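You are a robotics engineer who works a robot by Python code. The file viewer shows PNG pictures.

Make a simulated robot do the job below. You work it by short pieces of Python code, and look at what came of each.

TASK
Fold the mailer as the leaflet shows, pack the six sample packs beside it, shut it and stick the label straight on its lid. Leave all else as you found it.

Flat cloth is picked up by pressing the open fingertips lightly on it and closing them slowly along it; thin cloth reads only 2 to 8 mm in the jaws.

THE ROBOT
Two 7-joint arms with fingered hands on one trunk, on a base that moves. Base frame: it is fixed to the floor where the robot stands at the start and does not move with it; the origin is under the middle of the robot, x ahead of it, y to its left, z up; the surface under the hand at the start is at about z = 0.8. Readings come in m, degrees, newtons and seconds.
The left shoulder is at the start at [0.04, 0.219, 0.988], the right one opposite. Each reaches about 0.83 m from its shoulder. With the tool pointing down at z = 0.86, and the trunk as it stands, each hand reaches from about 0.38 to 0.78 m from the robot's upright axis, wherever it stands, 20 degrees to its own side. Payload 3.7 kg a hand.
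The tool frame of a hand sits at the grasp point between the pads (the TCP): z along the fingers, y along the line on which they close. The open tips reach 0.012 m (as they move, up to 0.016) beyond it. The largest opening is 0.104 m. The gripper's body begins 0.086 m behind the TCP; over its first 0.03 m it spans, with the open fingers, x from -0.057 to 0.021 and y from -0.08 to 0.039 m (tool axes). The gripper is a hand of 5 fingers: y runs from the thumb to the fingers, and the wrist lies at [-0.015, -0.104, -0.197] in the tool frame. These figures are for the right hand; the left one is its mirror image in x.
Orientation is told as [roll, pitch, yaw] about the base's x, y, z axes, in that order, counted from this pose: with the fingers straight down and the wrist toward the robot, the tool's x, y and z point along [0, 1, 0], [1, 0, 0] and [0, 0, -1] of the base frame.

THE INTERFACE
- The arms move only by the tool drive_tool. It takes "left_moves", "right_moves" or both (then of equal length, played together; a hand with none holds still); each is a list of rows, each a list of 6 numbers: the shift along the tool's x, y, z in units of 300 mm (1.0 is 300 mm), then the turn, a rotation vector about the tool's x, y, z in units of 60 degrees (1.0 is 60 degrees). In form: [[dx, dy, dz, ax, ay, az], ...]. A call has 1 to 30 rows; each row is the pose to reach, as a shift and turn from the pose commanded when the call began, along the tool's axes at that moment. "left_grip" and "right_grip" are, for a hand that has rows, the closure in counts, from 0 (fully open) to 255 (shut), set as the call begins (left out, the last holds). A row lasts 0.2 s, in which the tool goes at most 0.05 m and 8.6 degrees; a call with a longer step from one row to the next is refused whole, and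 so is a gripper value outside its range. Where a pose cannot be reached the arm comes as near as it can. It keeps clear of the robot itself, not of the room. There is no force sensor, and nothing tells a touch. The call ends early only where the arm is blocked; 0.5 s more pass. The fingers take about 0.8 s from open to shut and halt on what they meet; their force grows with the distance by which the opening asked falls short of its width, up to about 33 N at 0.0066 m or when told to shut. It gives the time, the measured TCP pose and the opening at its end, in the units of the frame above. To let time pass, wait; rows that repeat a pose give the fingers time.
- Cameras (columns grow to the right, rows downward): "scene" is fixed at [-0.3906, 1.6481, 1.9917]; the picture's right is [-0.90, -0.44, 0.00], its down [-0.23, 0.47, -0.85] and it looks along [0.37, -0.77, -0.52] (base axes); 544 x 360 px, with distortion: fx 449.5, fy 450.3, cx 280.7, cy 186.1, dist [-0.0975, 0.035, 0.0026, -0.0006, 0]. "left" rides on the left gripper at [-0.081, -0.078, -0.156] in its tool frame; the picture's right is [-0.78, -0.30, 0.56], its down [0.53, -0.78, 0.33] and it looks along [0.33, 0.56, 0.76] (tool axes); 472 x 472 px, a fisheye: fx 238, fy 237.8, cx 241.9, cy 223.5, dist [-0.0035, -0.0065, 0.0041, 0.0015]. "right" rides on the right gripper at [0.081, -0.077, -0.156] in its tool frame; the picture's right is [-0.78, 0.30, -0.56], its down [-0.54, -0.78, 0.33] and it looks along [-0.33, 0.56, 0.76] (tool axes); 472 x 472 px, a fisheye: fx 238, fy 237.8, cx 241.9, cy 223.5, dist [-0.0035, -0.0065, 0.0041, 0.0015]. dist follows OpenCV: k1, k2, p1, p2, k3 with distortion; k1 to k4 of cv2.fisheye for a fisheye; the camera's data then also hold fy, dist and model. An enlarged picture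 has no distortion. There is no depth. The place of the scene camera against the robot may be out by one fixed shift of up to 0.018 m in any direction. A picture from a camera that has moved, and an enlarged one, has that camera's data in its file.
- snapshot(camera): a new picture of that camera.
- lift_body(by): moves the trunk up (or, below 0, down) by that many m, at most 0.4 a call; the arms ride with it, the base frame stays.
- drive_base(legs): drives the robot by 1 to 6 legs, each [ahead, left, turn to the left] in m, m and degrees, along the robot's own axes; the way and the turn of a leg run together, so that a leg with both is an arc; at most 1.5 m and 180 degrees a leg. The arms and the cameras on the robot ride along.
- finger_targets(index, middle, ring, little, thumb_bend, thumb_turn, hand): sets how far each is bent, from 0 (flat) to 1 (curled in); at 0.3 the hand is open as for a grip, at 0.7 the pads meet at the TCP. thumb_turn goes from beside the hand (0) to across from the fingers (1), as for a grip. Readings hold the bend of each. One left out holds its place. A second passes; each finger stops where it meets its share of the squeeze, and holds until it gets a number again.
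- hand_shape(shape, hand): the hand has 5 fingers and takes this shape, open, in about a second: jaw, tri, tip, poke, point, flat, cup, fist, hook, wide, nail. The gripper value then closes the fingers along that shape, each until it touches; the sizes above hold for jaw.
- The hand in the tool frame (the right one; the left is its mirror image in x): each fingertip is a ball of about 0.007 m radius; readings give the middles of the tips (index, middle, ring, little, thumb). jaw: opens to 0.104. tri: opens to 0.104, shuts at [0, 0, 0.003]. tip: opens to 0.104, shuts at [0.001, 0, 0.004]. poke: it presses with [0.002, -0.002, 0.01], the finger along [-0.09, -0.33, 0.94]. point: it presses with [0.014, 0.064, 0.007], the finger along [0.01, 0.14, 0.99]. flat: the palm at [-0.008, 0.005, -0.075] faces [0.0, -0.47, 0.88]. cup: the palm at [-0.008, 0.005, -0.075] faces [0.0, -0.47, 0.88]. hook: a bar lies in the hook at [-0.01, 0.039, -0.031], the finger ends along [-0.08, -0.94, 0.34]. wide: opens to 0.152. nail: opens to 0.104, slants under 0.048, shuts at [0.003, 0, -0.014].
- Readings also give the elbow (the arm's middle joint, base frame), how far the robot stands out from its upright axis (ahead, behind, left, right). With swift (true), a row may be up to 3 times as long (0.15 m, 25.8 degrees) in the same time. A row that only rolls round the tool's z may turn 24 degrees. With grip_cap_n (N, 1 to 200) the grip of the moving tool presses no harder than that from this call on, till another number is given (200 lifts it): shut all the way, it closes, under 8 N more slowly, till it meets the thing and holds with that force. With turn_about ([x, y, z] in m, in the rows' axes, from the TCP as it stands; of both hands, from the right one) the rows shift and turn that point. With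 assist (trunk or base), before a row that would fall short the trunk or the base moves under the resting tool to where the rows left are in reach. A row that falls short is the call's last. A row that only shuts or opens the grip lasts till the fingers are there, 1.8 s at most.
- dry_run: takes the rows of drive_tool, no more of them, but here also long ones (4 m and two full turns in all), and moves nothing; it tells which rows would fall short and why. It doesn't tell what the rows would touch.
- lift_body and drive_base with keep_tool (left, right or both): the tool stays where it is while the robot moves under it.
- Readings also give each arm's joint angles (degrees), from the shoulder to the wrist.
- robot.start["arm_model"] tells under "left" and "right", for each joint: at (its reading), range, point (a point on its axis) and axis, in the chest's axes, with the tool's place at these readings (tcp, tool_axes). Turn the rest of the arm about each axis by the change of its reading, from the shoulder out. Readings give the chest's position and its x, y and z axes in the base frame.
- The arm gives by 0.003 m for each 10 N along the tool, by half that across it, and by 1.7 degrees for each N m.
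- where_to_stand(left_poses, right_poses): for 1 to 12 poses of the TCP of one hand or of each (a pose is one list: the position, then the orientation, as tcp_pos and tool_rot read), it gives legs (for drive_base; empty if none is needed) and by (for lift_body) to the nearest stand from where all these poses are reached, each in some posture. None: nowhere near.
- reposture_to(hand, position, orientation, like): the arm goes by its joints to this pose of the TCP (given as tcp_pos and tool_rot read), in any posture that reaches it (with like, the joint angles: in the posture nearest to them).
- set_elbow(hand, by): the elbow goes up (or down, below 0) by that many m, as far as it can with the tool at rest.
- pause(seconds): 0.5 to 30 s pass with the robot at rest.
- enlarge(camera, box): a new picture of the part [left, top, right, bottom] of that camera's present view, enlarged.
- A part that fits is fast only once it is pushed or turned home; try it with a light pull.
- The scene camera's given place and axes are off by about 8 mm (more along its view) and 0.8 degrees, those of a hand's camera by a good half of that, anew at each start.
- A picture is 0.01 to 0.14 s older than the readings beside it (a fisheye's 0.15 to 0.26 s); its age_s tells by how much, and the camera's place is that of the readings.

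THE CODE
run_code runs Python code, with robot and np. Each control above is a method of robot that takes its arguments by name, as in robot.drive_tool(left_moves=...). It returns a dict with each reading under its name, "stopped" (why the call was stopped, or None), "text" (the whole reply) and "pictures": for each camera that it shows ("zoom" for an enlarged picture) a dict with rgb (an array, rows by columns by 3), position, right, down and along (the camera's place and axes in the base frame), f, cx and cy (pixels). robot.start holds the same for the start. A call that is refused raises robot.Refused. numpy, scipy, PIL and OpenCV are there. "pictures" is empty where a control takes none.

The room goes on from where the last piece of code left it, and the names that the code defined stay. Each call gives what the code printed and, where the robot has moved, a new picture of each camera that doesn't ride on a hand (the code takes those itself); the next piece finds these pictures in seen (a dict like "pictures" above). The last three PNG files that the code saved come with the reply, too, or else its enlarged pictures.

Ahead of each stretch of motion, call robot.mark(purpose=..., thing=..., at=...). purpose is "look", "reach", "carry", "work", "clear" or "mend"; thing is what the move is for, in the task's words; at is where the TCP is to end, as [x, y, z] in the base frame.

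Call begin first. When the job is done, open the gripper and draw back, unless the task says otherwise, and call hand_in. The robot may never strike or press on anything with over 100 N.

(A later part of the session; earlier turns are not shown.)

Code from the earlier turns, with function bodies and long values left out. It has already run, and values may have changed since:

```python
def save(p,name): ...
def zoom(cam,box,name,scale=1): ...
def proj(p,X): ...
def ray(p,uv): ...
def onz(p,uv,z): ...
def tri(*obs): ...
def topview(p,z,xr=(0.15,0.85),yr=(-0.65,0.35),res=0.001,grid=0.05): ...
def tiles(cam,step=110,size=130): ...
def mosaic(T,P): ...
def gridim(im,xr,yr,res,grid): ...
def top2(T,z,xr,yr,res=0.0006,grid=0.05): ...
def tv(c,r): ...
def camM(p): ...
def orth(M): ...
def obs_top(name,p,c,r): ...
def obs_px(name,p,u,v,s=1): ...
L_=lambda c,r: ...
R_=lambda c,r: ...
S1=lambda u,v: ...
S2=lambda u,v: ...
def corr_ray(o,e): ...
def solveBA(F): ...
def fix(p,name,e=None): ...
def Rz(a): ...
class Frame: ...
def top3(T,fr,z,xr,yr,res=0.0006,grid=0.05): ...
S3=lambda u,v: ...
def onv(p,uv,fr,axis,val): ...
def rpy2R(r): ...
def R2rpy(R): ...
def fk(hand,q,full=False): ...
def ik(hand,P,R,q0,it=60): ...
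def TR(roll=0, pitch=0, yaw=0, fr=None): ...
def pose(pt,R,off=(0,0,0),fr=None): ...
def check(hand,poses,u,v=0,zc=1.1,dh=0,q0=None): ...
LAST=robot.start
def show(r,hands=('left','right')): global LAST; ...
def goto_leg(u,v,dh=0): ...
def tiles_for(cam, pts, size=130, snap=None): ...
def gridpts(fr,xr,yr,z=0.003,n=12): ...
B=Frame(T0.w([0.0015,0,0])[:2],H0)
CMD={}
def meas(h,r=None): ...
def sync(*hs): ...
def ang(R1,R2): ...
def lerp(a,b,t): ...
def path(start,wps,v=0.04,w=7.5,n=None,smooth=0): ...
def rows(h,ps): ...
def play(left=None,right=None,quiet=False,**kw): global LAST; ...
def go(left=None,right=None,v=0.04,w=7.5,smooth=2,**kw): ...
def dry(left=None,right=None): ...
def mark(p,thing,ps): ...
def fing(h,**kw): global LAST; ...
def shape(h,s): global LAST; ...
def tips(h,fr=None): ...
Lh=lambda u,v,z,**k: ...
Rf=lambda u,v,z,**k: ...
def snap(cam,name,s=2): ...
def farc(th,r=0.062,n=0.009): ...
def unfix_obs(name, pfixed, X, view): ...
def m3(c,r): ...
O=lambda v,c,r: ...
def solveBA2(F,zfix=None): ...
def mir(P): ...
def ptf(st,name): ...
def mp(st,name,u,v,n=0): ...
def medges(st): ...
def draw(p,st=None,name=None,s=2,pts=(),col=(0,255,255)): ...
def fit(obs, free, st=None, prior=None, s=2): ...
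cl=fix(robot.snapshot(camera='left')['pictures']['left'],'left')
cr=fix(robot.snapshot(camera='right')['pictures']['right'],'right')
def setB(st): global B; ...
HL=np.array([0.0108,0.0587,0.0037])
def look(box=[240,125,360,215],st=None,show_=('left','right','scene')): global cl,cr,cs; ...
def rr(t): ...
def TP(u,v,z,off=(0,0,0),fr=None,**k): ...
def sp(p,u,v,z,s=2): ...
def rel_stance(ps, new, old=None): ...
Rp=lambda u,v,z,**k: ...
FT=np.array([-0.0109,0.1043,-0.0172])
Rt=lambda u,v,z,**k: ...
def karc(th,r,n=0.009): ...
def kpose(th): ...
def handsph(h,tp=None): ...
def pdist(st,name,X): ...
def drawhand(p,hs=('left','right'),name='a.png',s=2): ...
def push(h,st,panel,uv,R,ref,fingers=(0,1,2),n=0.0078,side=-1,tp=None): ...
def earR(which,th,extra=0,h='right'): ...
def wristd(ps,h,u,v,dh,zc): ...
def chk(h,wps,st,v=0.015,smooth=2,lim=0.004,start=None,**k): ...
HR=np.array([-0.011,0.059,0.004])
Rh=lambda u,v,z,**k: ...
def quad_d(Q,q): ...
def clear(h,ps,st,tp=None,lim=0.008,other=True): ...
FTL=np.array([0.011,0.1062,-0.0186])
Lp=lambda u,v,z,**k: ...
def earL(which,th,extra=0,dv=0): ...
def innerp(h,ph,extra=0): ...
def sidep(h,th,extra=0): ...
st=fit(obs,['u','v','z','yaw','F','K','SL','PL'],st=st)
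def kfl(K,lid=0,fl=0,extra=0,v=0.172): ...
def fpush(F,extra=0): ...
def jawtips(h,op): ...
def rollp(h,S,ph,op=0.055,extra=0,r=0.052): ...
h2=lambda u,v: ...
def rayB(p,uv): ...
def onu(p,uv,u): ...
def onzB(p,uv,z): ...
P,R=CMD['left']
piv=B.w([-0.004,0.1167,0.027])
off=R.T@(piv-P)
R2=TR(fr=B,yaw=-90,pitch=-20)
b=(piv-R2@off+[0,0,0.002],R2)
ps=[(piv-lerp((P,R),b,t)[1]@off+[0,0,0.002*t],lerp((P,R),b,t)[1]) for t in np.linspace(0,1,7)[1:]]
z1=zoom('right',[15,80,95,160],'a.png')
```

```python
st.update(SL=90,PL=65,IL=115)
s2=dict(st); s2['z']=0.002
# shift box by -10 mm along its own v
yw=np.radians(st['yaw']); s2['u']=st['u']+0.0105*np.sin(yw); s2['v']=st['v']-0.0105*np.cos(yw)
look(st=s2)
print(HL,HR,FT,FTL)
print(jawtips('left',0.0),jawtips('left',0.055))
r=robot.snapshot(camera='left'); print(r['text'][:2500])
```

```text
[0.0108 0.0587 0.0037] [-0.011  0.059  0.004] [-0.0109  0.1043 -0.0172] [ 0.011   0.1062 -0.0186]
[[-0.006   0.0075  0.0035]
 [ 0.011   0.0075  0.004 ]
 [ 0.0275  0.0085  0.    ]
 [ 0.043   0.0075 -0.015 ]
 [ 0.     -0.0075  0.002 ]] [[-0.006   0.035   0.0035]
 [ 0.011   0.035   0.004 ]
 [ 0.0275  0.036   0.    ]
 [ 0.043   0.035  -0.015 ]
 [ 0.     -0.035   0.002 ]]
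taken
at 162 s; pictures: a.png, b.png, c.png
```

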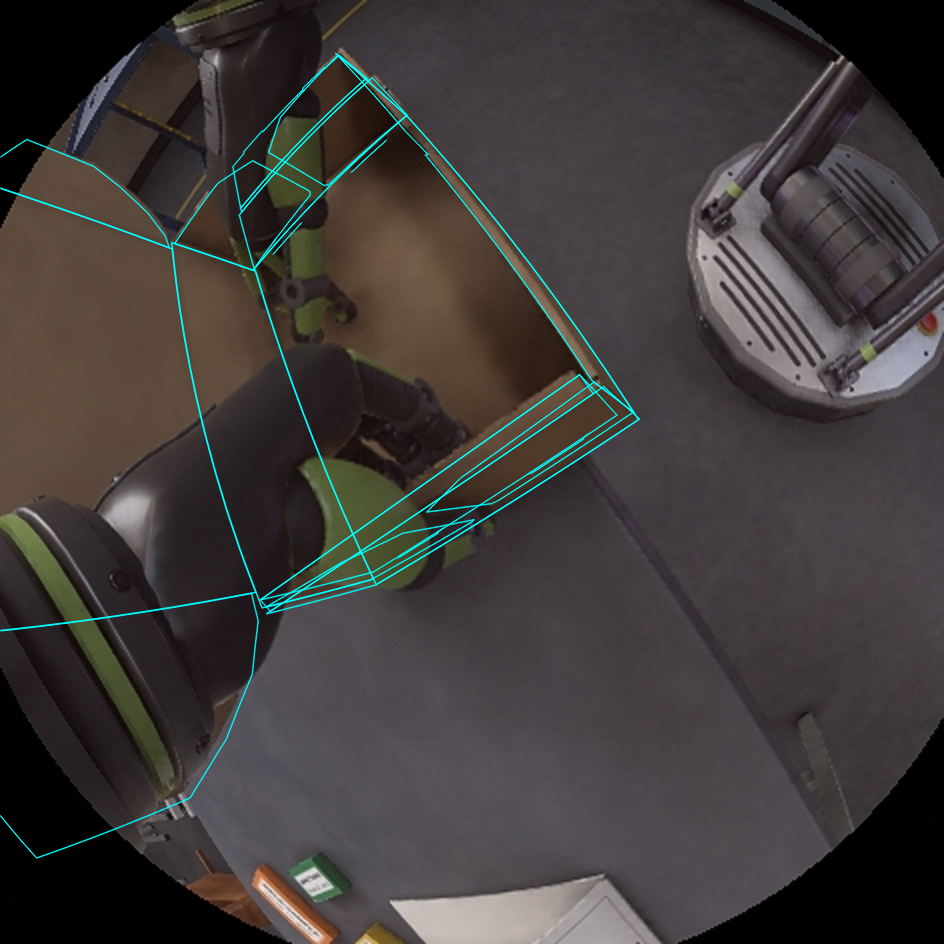

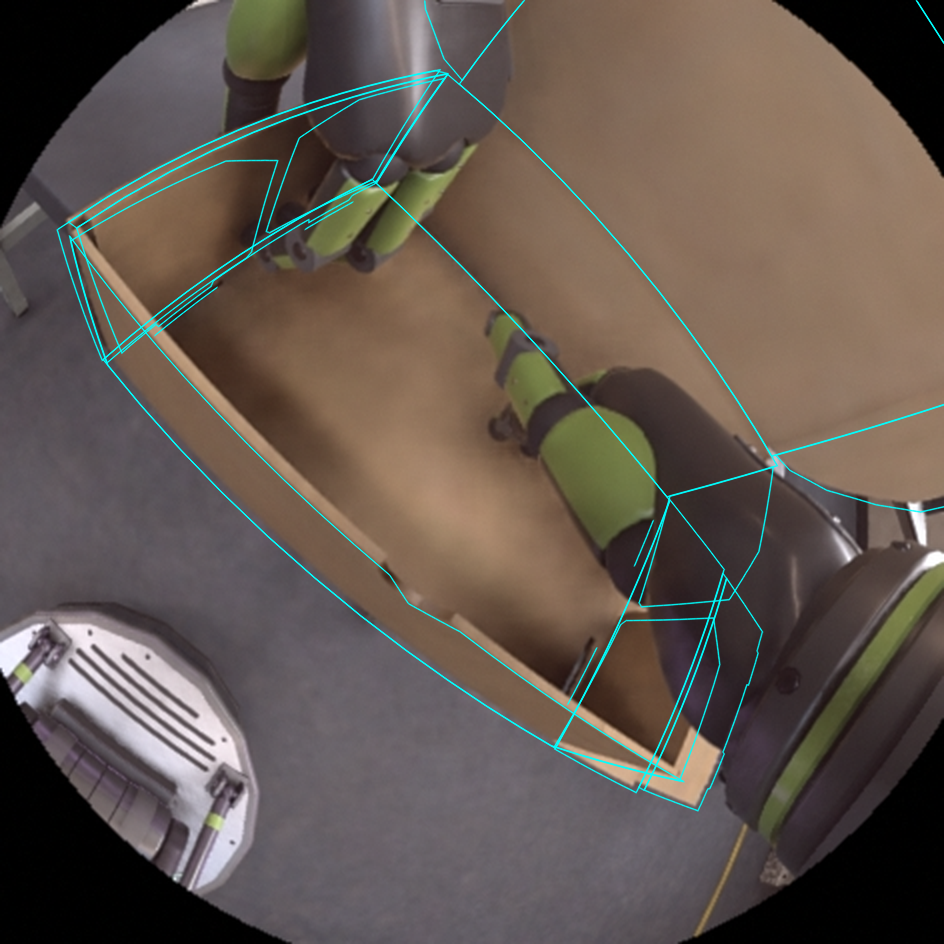

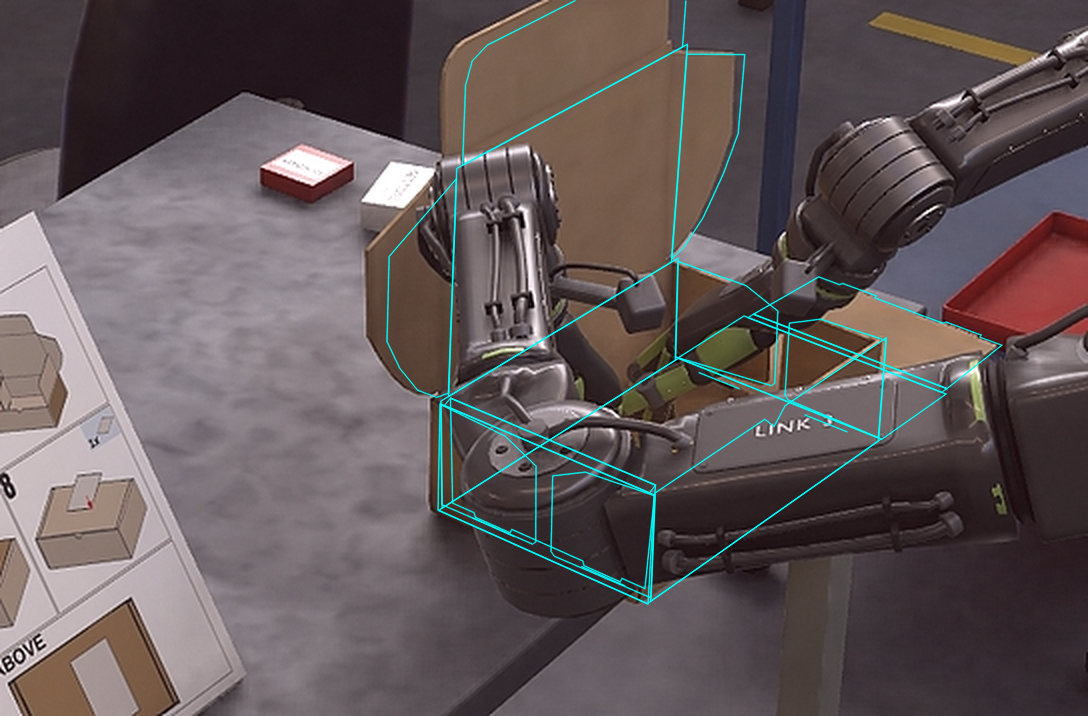

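```python
st['u']=s2['u']+0.003; st['v']=s2['v']; st['K']=87; st['lid']=1; st['F']=90.5
setB(st)
tl=tips('left',B); print(tl)
p,R=meas('left')
tw=tips('left') if False else None
r=robot.snapshot(camera='left')
print([k for k in r.keys()])
print(type(B),B)
print(TP(0,0,0,yaw=-90,pitch=-20))
```

```text
[[-0.0163  0.1172  0.0264]
 [ 0.0009  0.1157  0.0271]
 [ 0.0177  0.116   0.0302]
 [ 0.0325  0.1101  0.0396]
 [-0.0105  0.1345  0.0336]]
['stopped', 'text', 'taken', 'pictures']
<class 'Frame'> <Frame object at 0x7fea633420b0>
(array([ 0.2835, -0.2046,  0.802 ]), array([[ 0.9677, -0.237 ,  0.0863],
       [-0.2523, -0.9093,  0.331 ],
       [ 0.    , -0.342 , -0.9397]]))
at 162 s; pictures: none, as the robot has not moved
```

```python
print(LAST.keys() if hasattr(LAST,'keys') else LAST)
p,R=meas('left'); tl=tips('left',B)
offM=R.T@(B.w(tl[1])-p); print('offM',offM)
w1=TP(0.0,0.1157,0.026,off=offM,yaw=-90,pitch=0)
w2=TP(0.0,0.1157,0.024,off=offM,yaw=-90,pitch=14)
print(dry(left=[w1,w2]))
mark('work','mailer: seat left tabs',w2)
fing('left',thumb_bend=0.55,little=0.5)
print(tips('left',B))
go(left=[w1,w2],v=0.02,w=6)
print(tips('left',B))
look()
```

```text
dict_keys(['stopped', 'text', 'time_s', 'left_tcp_pos', 'left_tool_rot', 'left_width', 'left_shape', 'left_bend', 'left_fingertips', 'left_joint angles', 'left_elbow', 'right_tcp_pos', 'right_tool_rot', 'right_width', 'right_shape', 'right_bend', 'right_fingertips', 'right_joint angles', 'right_elbow', "left joints allow a turn about the tool's z of", 'trunk travel left (down, up)', 'robot x, y, heading', 'stands out', 'chest position', 'chest axes', 'pictures'])
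offM [0.0101 0.0212 0.001 ]
every row is in reach
left fingertips at the last pose, as now bent (base frame): [[0.295, -0.086, 0.826], [0.311, -0.091, 0.827], [0.328, -0.094, 0.829], [0.342, -0.098, 0.84], [0.305, -0.07, 0.822]]
None
left bend [0.6, 0.61, 0.61, 0.5, 0.58, 1.0] 
 [[-0.0069  0.021   0.0032]
 [ 0.0101  0.0212  0.001 ]
 [ 0.0261  0.0206 -0.0015]
 [ 0.043   0.0357 -0.0126]
 [ 0.0033 -0.0272  0.0044]] None
[[-0.0145  0.1163  0.021 ]
 [ 0.0024  0.1153  0.0231]
 [ 0.0184  0.115   0.0256]
 [ 0.0353  0.097   0.0311]
 [-0.0042  0.1621  0.0361]]
t 165.1 stopped: None | base [-0.2027, -0.0808, -13.9] chest z 1.1298
  left tcp(T) [-0.0976  0.111   0.0227] rpy(T) [  0.2 -13.9 -95.9] w 0.0338 fingers q [ 53  41 -56  81 108 -69 -68] elb [-0.32  0.42  0.18]
   off cmd(T) [-0.0031 -0.0011  0.0029] 0.6 deg
[[-0.0202  0.114   0.0246]
 [-0.0023  0.1144  0.0264]
 [ 0.0154  0.1147  0.0281]
 [ 0.0293  0.1033  0.0431]
 [-0.0095  0.1604  0.0119]]
at 165 s; pictures: scene, a.png, b.png, c.png
```

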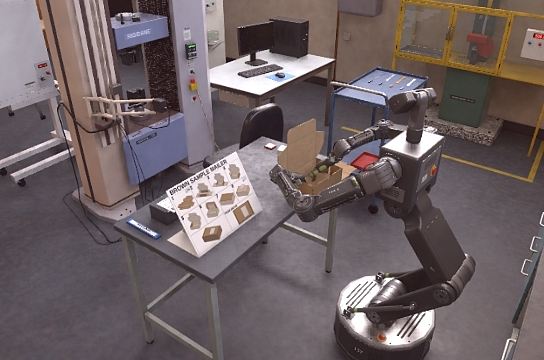

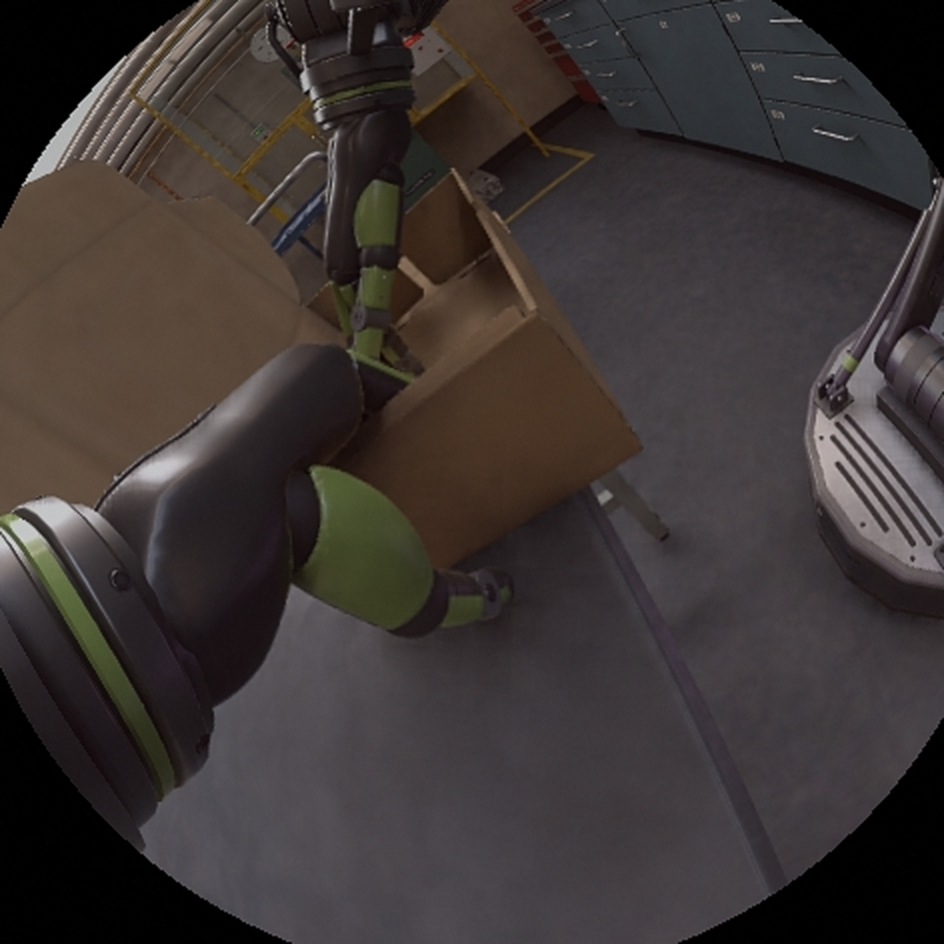

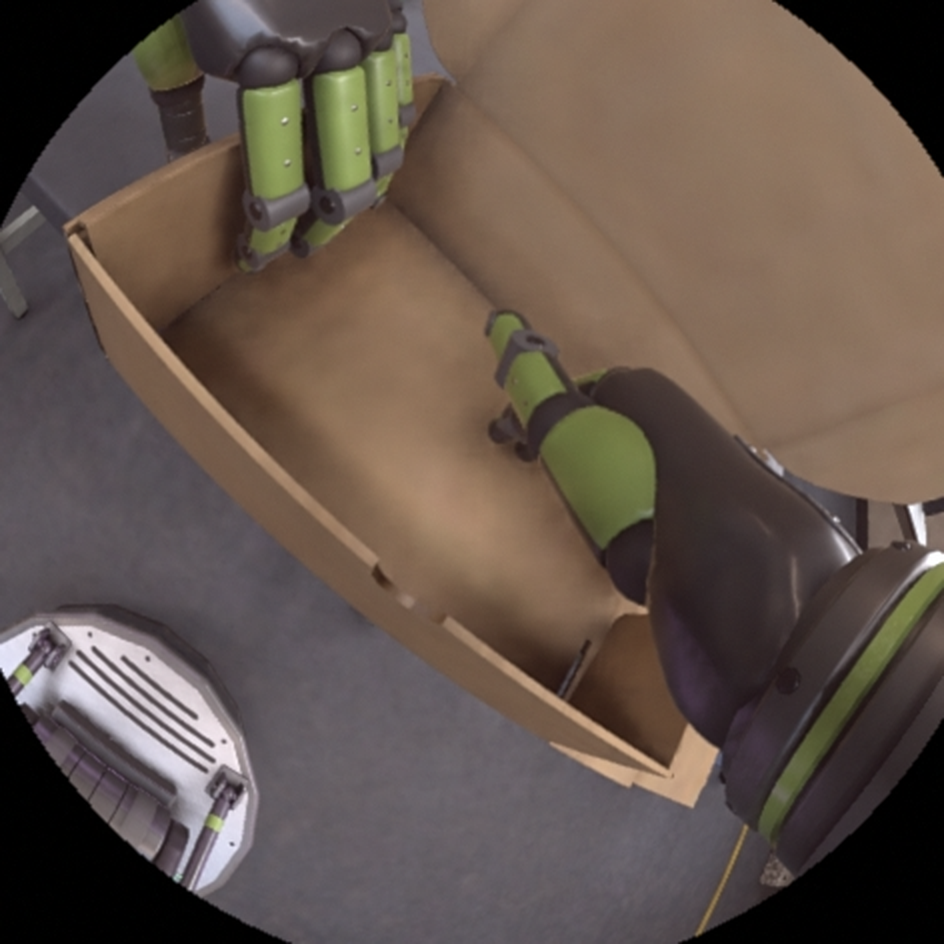

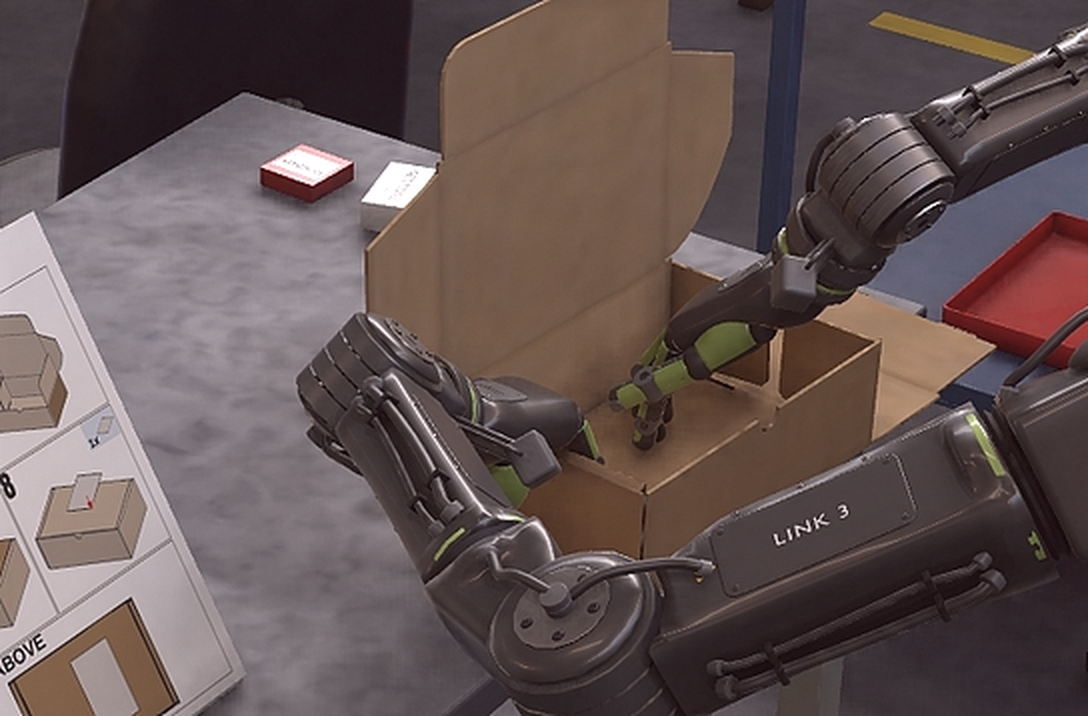

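```python
z1=zoom('right',[22,97,58,133],'a.png')
z2=zoom('right',[70,125,130,185],'b.png')
z3=zoom('left',[240,130,290,180],'c.png')
print(meas('left')[0],CMD['left'][0])
```

```text
3.73 times; it has an f, cx and cy of its own (472, 472, 3)
4.45 times; it has an f, cx and cy of its own (472, 472, 3)
7.40 times; it has an f, cx and cy of its own (472, 472, 3)
[ 0.3049 -0.0706  0.8247] [ 0.3082 -0.07    0.8218]
at 165 s; pictures: a.png, b.png, c.png
```

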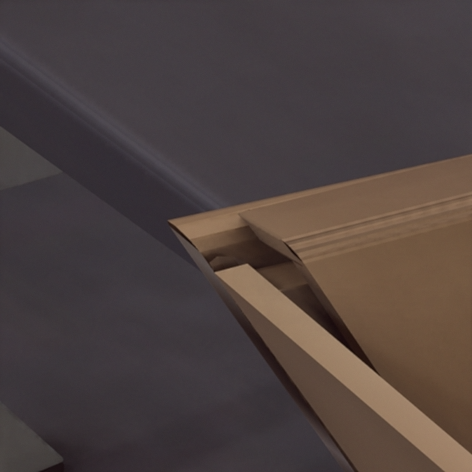

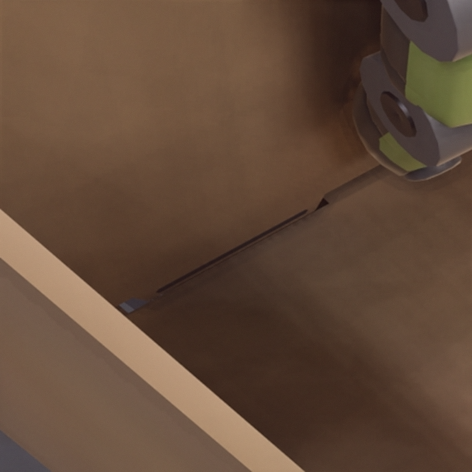

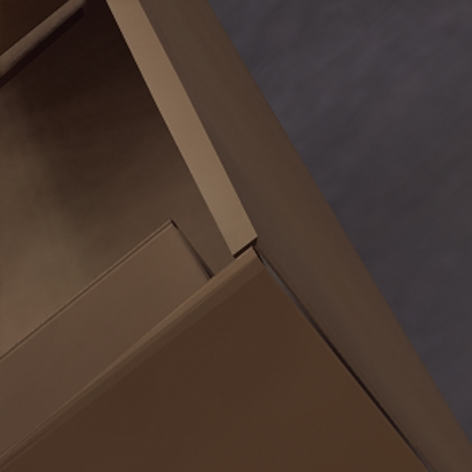

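```python
w3=TP(0.0,0.1175,0.0165,off=offM,yaw=-90,pitch=14)
mark('work','mailer: seat left tabs',w3)
go(left=[w3],v=0.004,w=6)
print(tips('left',B))
z1=zoom('right',[22,97,58,133],'a.png')
z2=zoom('right',[70,125,130,185],'b.png')
z3=zoom('left',[240,130,290,180],'c.png')
```

```text
t 166.0 stopped: None | base [-0.2028, -0.0808, -14.0] chest z 1.1297
  left tcp(T) [-0.0966  0.1102  0.0205] rpy(T) [  0.9 -14.2 -96.2] w 0.0334 fingers q [ 52  41 -55  80 108 -69 -69] elb [-0.32  0.41  0.18]
   off cmd(T) [-0.0023 -0.0038  0.0082] 1.1 deg
[[-0.0192  0.1133  0.0224]
 [-0.0014  0.1136  0.0244]
 [ 0.0163  0.1139  0.0263]
 [ 0.0312  0.0989  0.0432]
 [-0.0083  0.1596  0.0096]]
3.73 times; it has an f, cx and cy of its own (472, 472, 3)
4.45 times; it has an f, cx and cy of its own (472, 472, 3)
7.40 times; it has an f, cx and cy of its own (472, 472, 3)
at 166 s; pictures: scene, a.png, b.png, c.png
```

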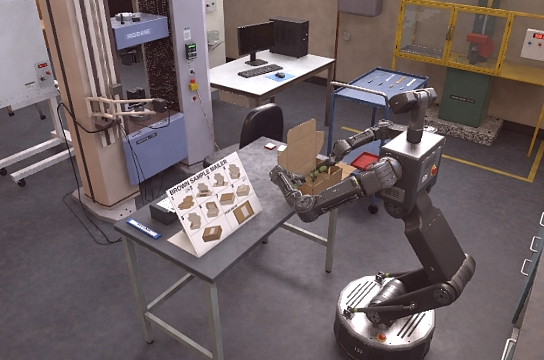

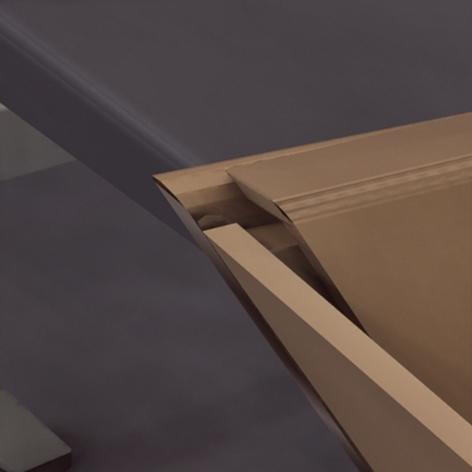

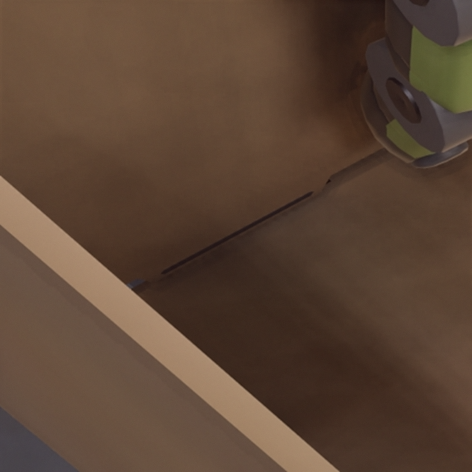

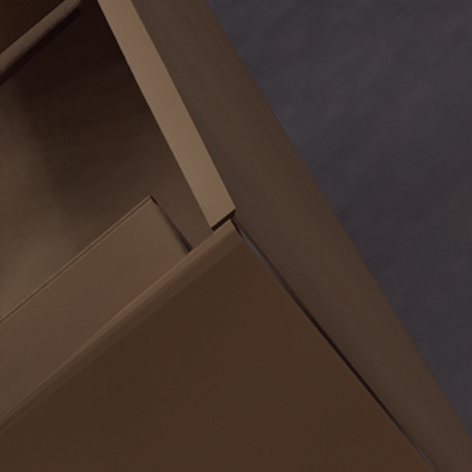

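```python
fing('left',index=0.635,middle=0.645,ring=0.645)
print(tips('left',B)); print(B.l(meas('left')[0])-B.l(CMD['left'][0]))
z1=zoom('right',[22,97,58,133],'a.png')
z2=zoom('right',[70,125,130,185],'b.png')
z3=zoom('left',[240,130,290,180],'c.png')
```

```text
left bend [0.59, 0.59, 0.59, 0.51, 0.58, 1.0] 
 [[-0.0081  0.0205  0.0036]
 [ 0.0095  0.0216  0.0033]
 [ 0.0255  0.0233  0.0002]
 [ 0.0408  0.0335 -0.0124]
 [ 0.0026 -0.026   0.0032]] None
[[-0.02    0.1169  0.0185]
 [-0.0024  0.1158  0.0192]
 [ 0.0136  0.1148  0.0227]
 [ 0.0287  0.1079  0.0374]
 [-0.009   0.1621  0.0077]]
[-0.0017 -0.0007  0.0048]
3.73 times; it has an f, cx and cy of its own (472, 472, 3)
4.45 times; it has an f, cx and cy of its own (472, 472, 3)
7.40 times; it has an f, cx and cy of its own (472, 472, 3)
at 168 s; pictures: scene, a.png, b.png, c.png
```

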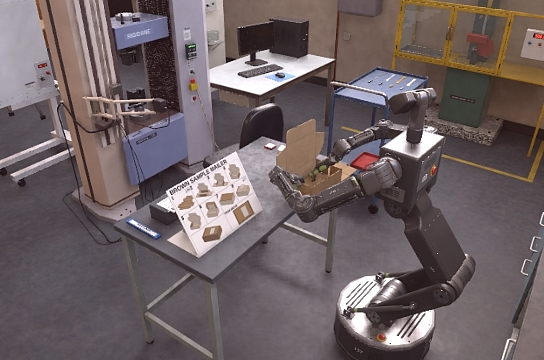

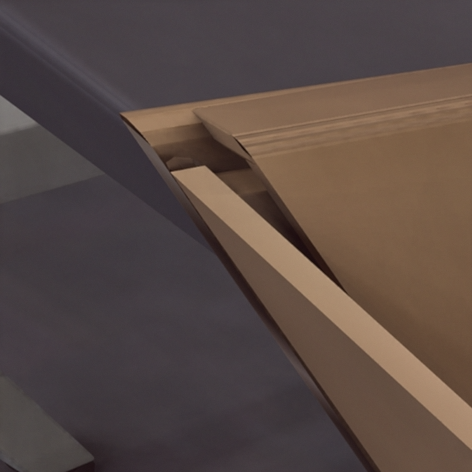

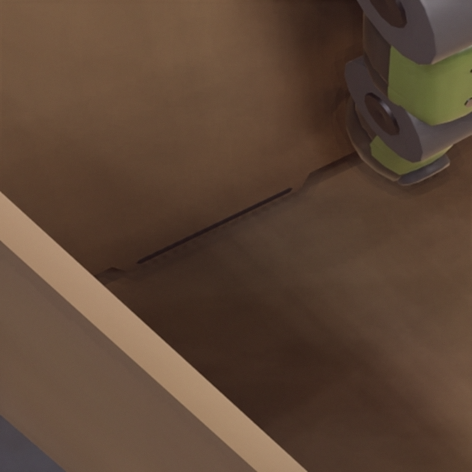

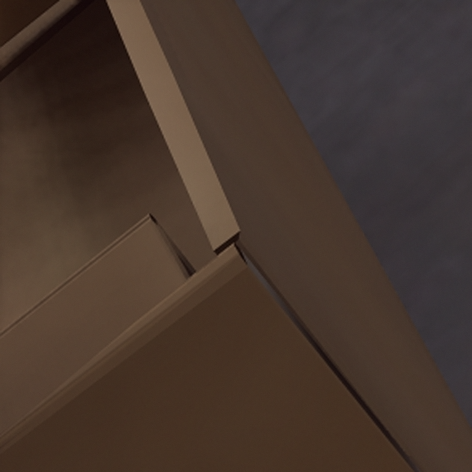

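```python
print('cap ends',onzB(z2,(139,262),0.006),onzB(z2,(290,189),0.006))
print('outer top corner',onzB(z1,(121,113),0.081), 'left cam',onzB(z3,(240,250),0.081))
print('tri',B.l(tri((z1,(121,113)),(z3,(240,250)))[0]) if isinstance(tri((z1,(121,113)),(z3,(240,250))),tuple) else B.l(tri((z1,(121,113)),(z3,(240,250)))))
s2=dict(st); s2['z']=0.002
look(st=s2,show_=('left','right'))
print(B.l(meas('left')[0]),B.l(meas('right')[0]),B.l(CMD['right'][0]))
```

```text
cap ends [-0.0527  0.1442  0.006 ] [-0.0409  0.1446  0.006 ]
outer top corner [-0.085   0.1451  0.081 ] left cam [-0.0759  0.1004  0.081 ]
tri [-0.0833  0.1373  0.084 ]
[-0.0118  0.1376  0.0171] [-0.0378 -0.0272  0.0186] [-0.0411 -0.0301  0.0102]
at 168 s; pictures: a.png, b.png
```

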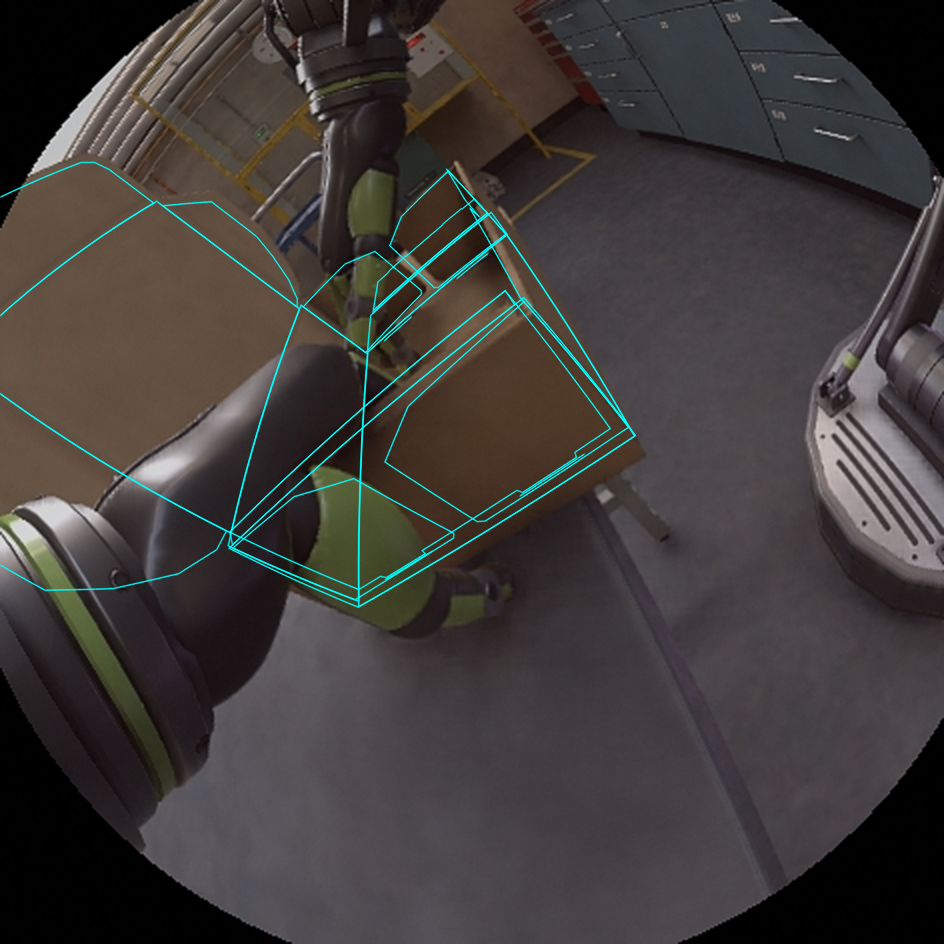

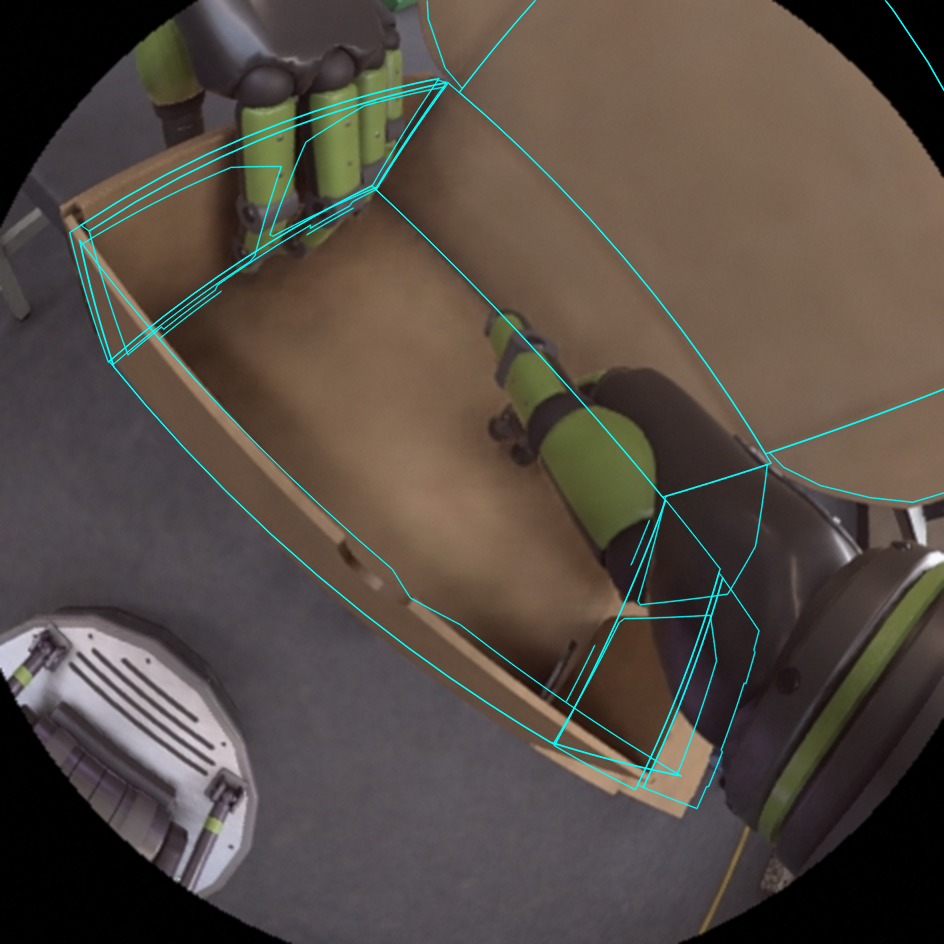

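```python
def crop(p,c,name,half=60,s=2,k=4):
    from PIL import Image
    im=Image.fromarray(np.asarray(p['rgb']).astype('uint8')); im=im.resize((im.width*s,im.height*s),Image.LANCZOS)
    im.crop((c[0]-half,c[1]-half,c[0]+half,c[1]+half)).resize((2*half*k,2*half*k),Image.LANCZOS).save(name)
obs=[(cr,(683,816),'IR',-0.0755,-0.289),(cr,(616,793),'SR',-0.0825,-0.207),(cr,(531,748),'base',-0.082,-0.129),
     (cl,(645,455),'base',-0.082,0.129),(cl,(457,162),'F',-0.159,-0.1255),(cr,(641,775),'F',-0.159,-0.1255),
     (cr,(62,207),'SL',-0.0825,0.207),(cl,(532,313),'SL',-0.0825,0.207),(cr,(442,76),'SL',0.0825,0.207),(cr,(341,541),'F',-0.159,0.011),(cr,(409,601),'F',-0.159,-0.011)]
s3=dict(st); s3['z']=0.002
o=fit(obs,['u','v','yaw','F','SL','SR'],s3); print(o)
```

```text
{'u': '-0.0981+-0.0004', 'v': '-0.0129+-0.0005', 'yaw': '-7.0+-0.1', 'F': '89.3+-0.5', 'SL': '95.0+-0.7', 'SR': '-0.0+-0.4'}
res mm [1.2 1.3 2.2 2.8 2.7 6.2 2.  1.8 2.6 1.1 0.8]
{'u': np.float64(-0.0981147009939379), 'v': np.float64(-0.012899839165193057), 'z': 0.002, 'yaw': np.float64(-6.971165027529592), 'pitch': 0, 'roll': 0, 'F': np.float64(89.26892601561889), 'K': 87, 'lid': 1, 'tuck': 0.0, 'eFL': np.float64(90.21788228370222), 'eKL': np.float64(88.16055729785516), 'flL': 4, 'SL': np.float64(95.0096733857645), 'PL': 65, 'IL': 115, 'eFR': np.float64(86.89214592747342), 'eKR': 85, 'flR': 0.0, 'SR': np.float64(-0.02323830019873451), 'PR': 0.0, 'IR': 0.0}
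at 168 s; pictures: none, as the robot has not moved
```

```python
o=fit(obs[:5]+obs[6:],['u','v','yaw','F','SR','pitch','roll','z'],s3)
o=fit(obs[:5]+obs[6:],['u','v','yaw','F','SR'],s3)
draw(cl,o,'a.png'); draw(cr,o,'b.png')
z4=zoom('right',[10,60,250,200],'c.png')
```

```text
{'u': '-0.0981+-0.0004', 'v': '-0.0162+-0.0006', 'yaw': '-7.1+-0.1', 'F': '89.0+-0.6', 'SR': '-0.4+-0.7', 'pitch': '-0.0+-0.5', 'roll': '0.1+-0.2', 'z': '0.0014+-0.0007'}
res mm [2.  2.1 1.5 2.4 2.5 0.6 2.3 4.9 2.2 3.1]
{'u': '-0.0981+-0.0004', 'v': '-0.0161+-0.0005', 'yaw': '-7.1+-0.1', 'F': '88.9+-0.5', 'SR': '-0.8+-0.4'}
res mm [2.1 2.3 1.6 2.4 2.  1.1 2.3 5.2 2.  3. ]
0.91 times; it has an f, cx and cy of its own (472, 472, 3)
at 168 s; pictures: a.png, b.png, c.png
```

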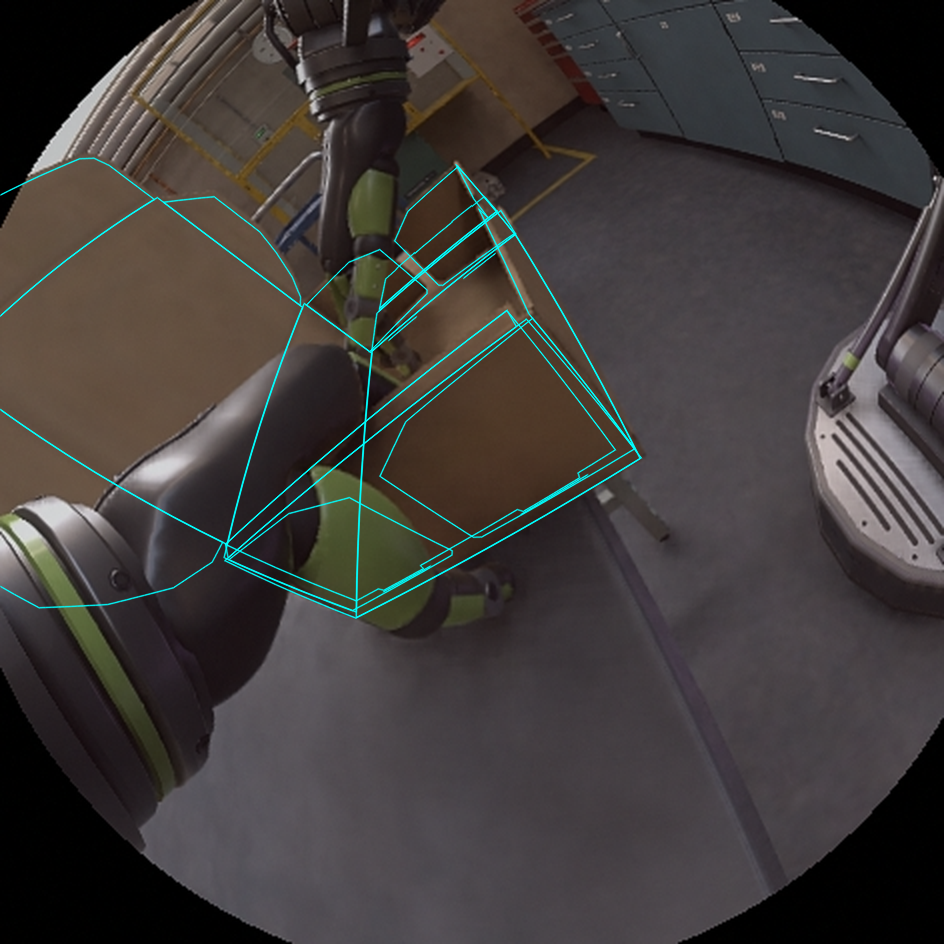

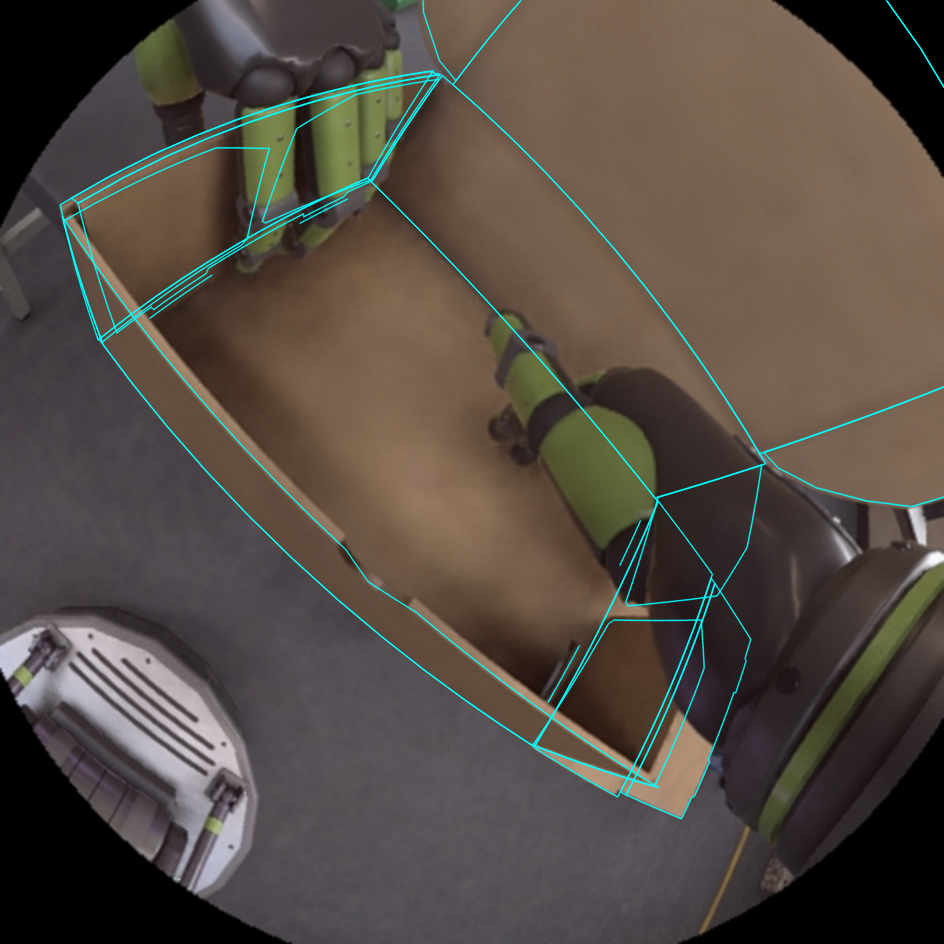

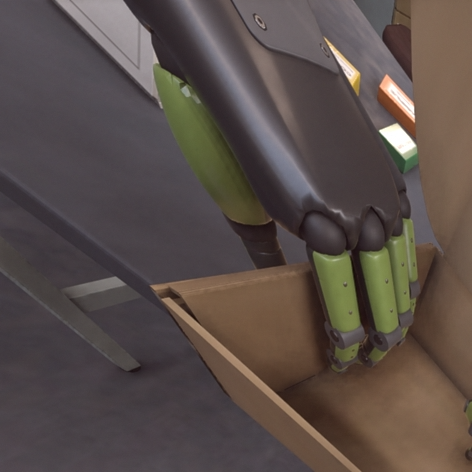

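```python
st.update(u=o['u'],v=o['v'],yaw=o['yaw'],F=89); setB(st)
print(tips('left',B))
offM=np.array([0.0095,0.0214,0.003])
w1=TP(-0.004,0.1155,0.018,off=offM,yaw=-90,pitch=8)
mark('work','mailer: seat left tabs',w1)
go(left=[w1],v=0.006,w=3,grip_cap_n=15)
print(tips('left',B))
fing('left',thumb_bend=0.85)
print(tips('left',B)); print(B.l(meas('left')[0])-B.l(CMD['left'][0]))
z1=zoom('right',[22,90,58,126],'a.png')
z2=zoom('right',[70,120,130,180],'b.png')
z3=zoom('left',[240,130,300,190],'c.png')
```

```text
[[-0.0216  0.1077  0.0185]
 [-0.004   0.1072  0.0192]
 [ 0.012   0.1067  0.0227]
 [ 0.0274  0.1003  0.0374]
 [-0.0121  0.1532  0.0077]]
t 168.9 stopped: None | base [-0.2027, -0.0808, -14.0] chest z 1.129
  left tcp(T) [-0.0958  0.1193  0.0199] rpy(T) [  0.3  -8.5 -97.7] w 0.0291 fingers q [ 55  40 -58  81 104 -72 -66] elb [-0.31  0.41  0.19]
   off cmd(T) [-0.0014 -0.0023  0.0019] 0.8 deg
[[-0.0205  0.1173  0.0187]
 [-0.0044  0.118   0.0176]
 [ 0.0143  0.1172  0.0222]
 [ 0.0298  0.0972  0.0385]
 [-0.0122  0.1596  0.0114]]
left bend [0.61, 0.62, 0.62, 0.47, 0.78, 1.0] 
 [[-0.0067  0.0172  0.0047]
 [ 0.0121  0.0182  0.0044]
 [ 0.029   0.0173  0.0004]
 [ 0.0448  0.0393 -0.0127]
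 [-0.0012 -0.0007 -0.0021]] None
[[-0.0223  0.1198  0.0152]
 [-0.0036  0.1187  0.0156]
 [ 0.0134  0.1201  0.0194]
 [ 0.029   0.1001  0.0355]
 [-0.0167  0.1385  0.0193]]
[-0.002   0.0004 -0.0007]
3.58 times; it has an f, cx and cy of its own (472, 472, 3)
4.38 times; it has an f, cx and cy of its own (472, 472, 3)
7.01 times; it has an f, cx and cy of its own (472, 472, 3)
at 170 s; pictures: scene, a.png, b.png, c.png
```

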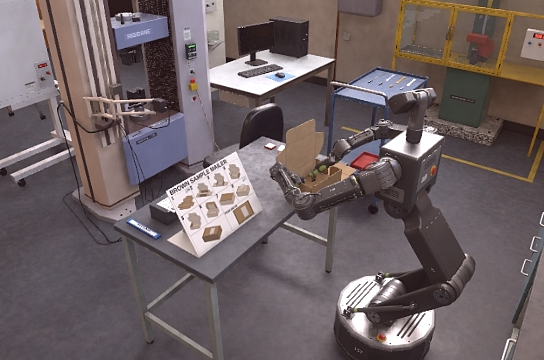

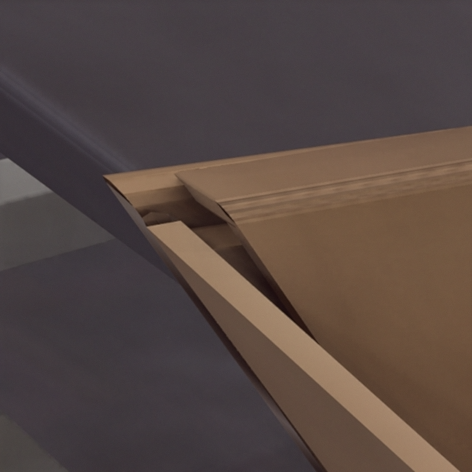

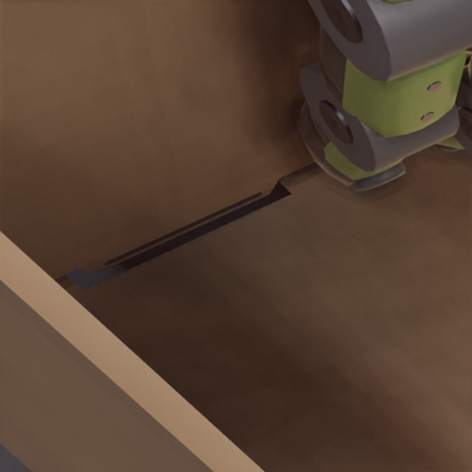

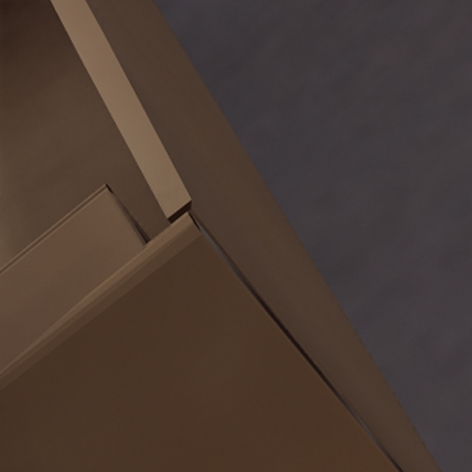

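```python
p,R=CMD['left']
w2=(p+np.array([0,0,-0.011]),R)
mark('work','mailer: seat left tabs',w2)
go(left=[w2],v=0.004,w=3)
print(tips('left',B)); print(B.l(meas('left')[0])-B.l(CMD['left'][0]))
z1=zoom('right',[22,90,58,126],'a.png')
z2=zoom('right',[70,120,130,180],'b.png')
z3=zoom('left',[240,130,300,190],'c.png')
```

```text
t 171.3 stopped: None | base [-0.2027, -0.0807, -13.9] chest z 1.1297
  left tcp(T) [-0.0954  0.1228  0.0163] rpy(T) [  0.5  -8.6 -97.6] w 0.0053 fingers q [ 55  40 -57  80 104 -72 -67] elb [-0.31  0.41  0.19]
   off cmd(T) [-0.0009  0.0012  0.0093] 0.9 deg
[[-0.0213  0.1205  0.0139]
 [-0.0017  0.1208  0.0145]
 [ 0.0147  0.1208  0.0185]
 [ 0.0298  0.1009  0.0351]
 [-0.0148  0.1394  0.02  ]]
[-0.0011  0.001   0.0093]
3.58 times; it has an f, cx and cy of its own (472, 472, 3)
4.38 times; it has an f, cx and cy of its own (472, 472, 3)
7.01 times; it has an f, cx and cy of its own (472, 472, 3)
at 171 s; pictures: scene, a.png, b.png, c.png
```

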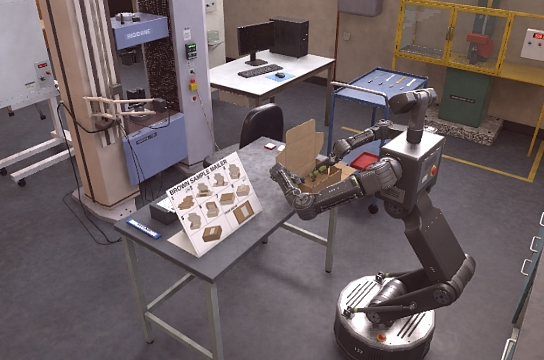

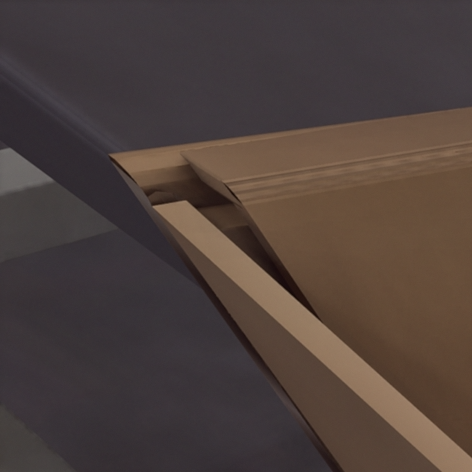

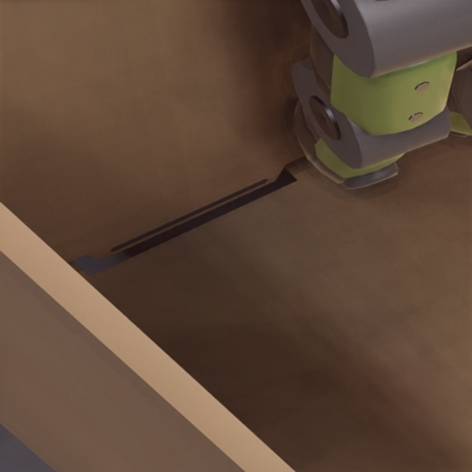

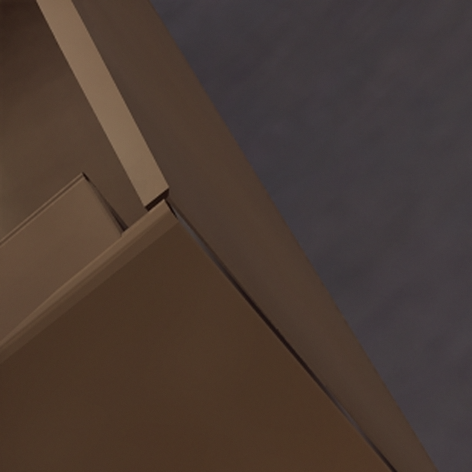

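```python
def t3(*o):
    r=tri(*o)
    if isinstance(r,tuple): return B.l(r[0]),r[1:]
    return B.l(r)
z1=zoom('right',[26,96,48,118],'a.png')
z3=zoom('left',[244,146,272,174],'c.png')
z2=zoom('right',[95,130,125,160],'b.png')
print(B.l(z1['position']),B.l(z3['position']))
```

```text
5.72 times; it has an f, cx and cy of its own (472, 472, 3)
7.40 times; it has an f, cx and cy of its own (472, 472, 3)
7.40 times; it has an f, cx and cy of its own (472, 472, 3)
[-0.1145  0.0278  0.1826] [-0.0973  0.24    0.1584]
at 171 s; pictures: a.png, c.png, b.png
```

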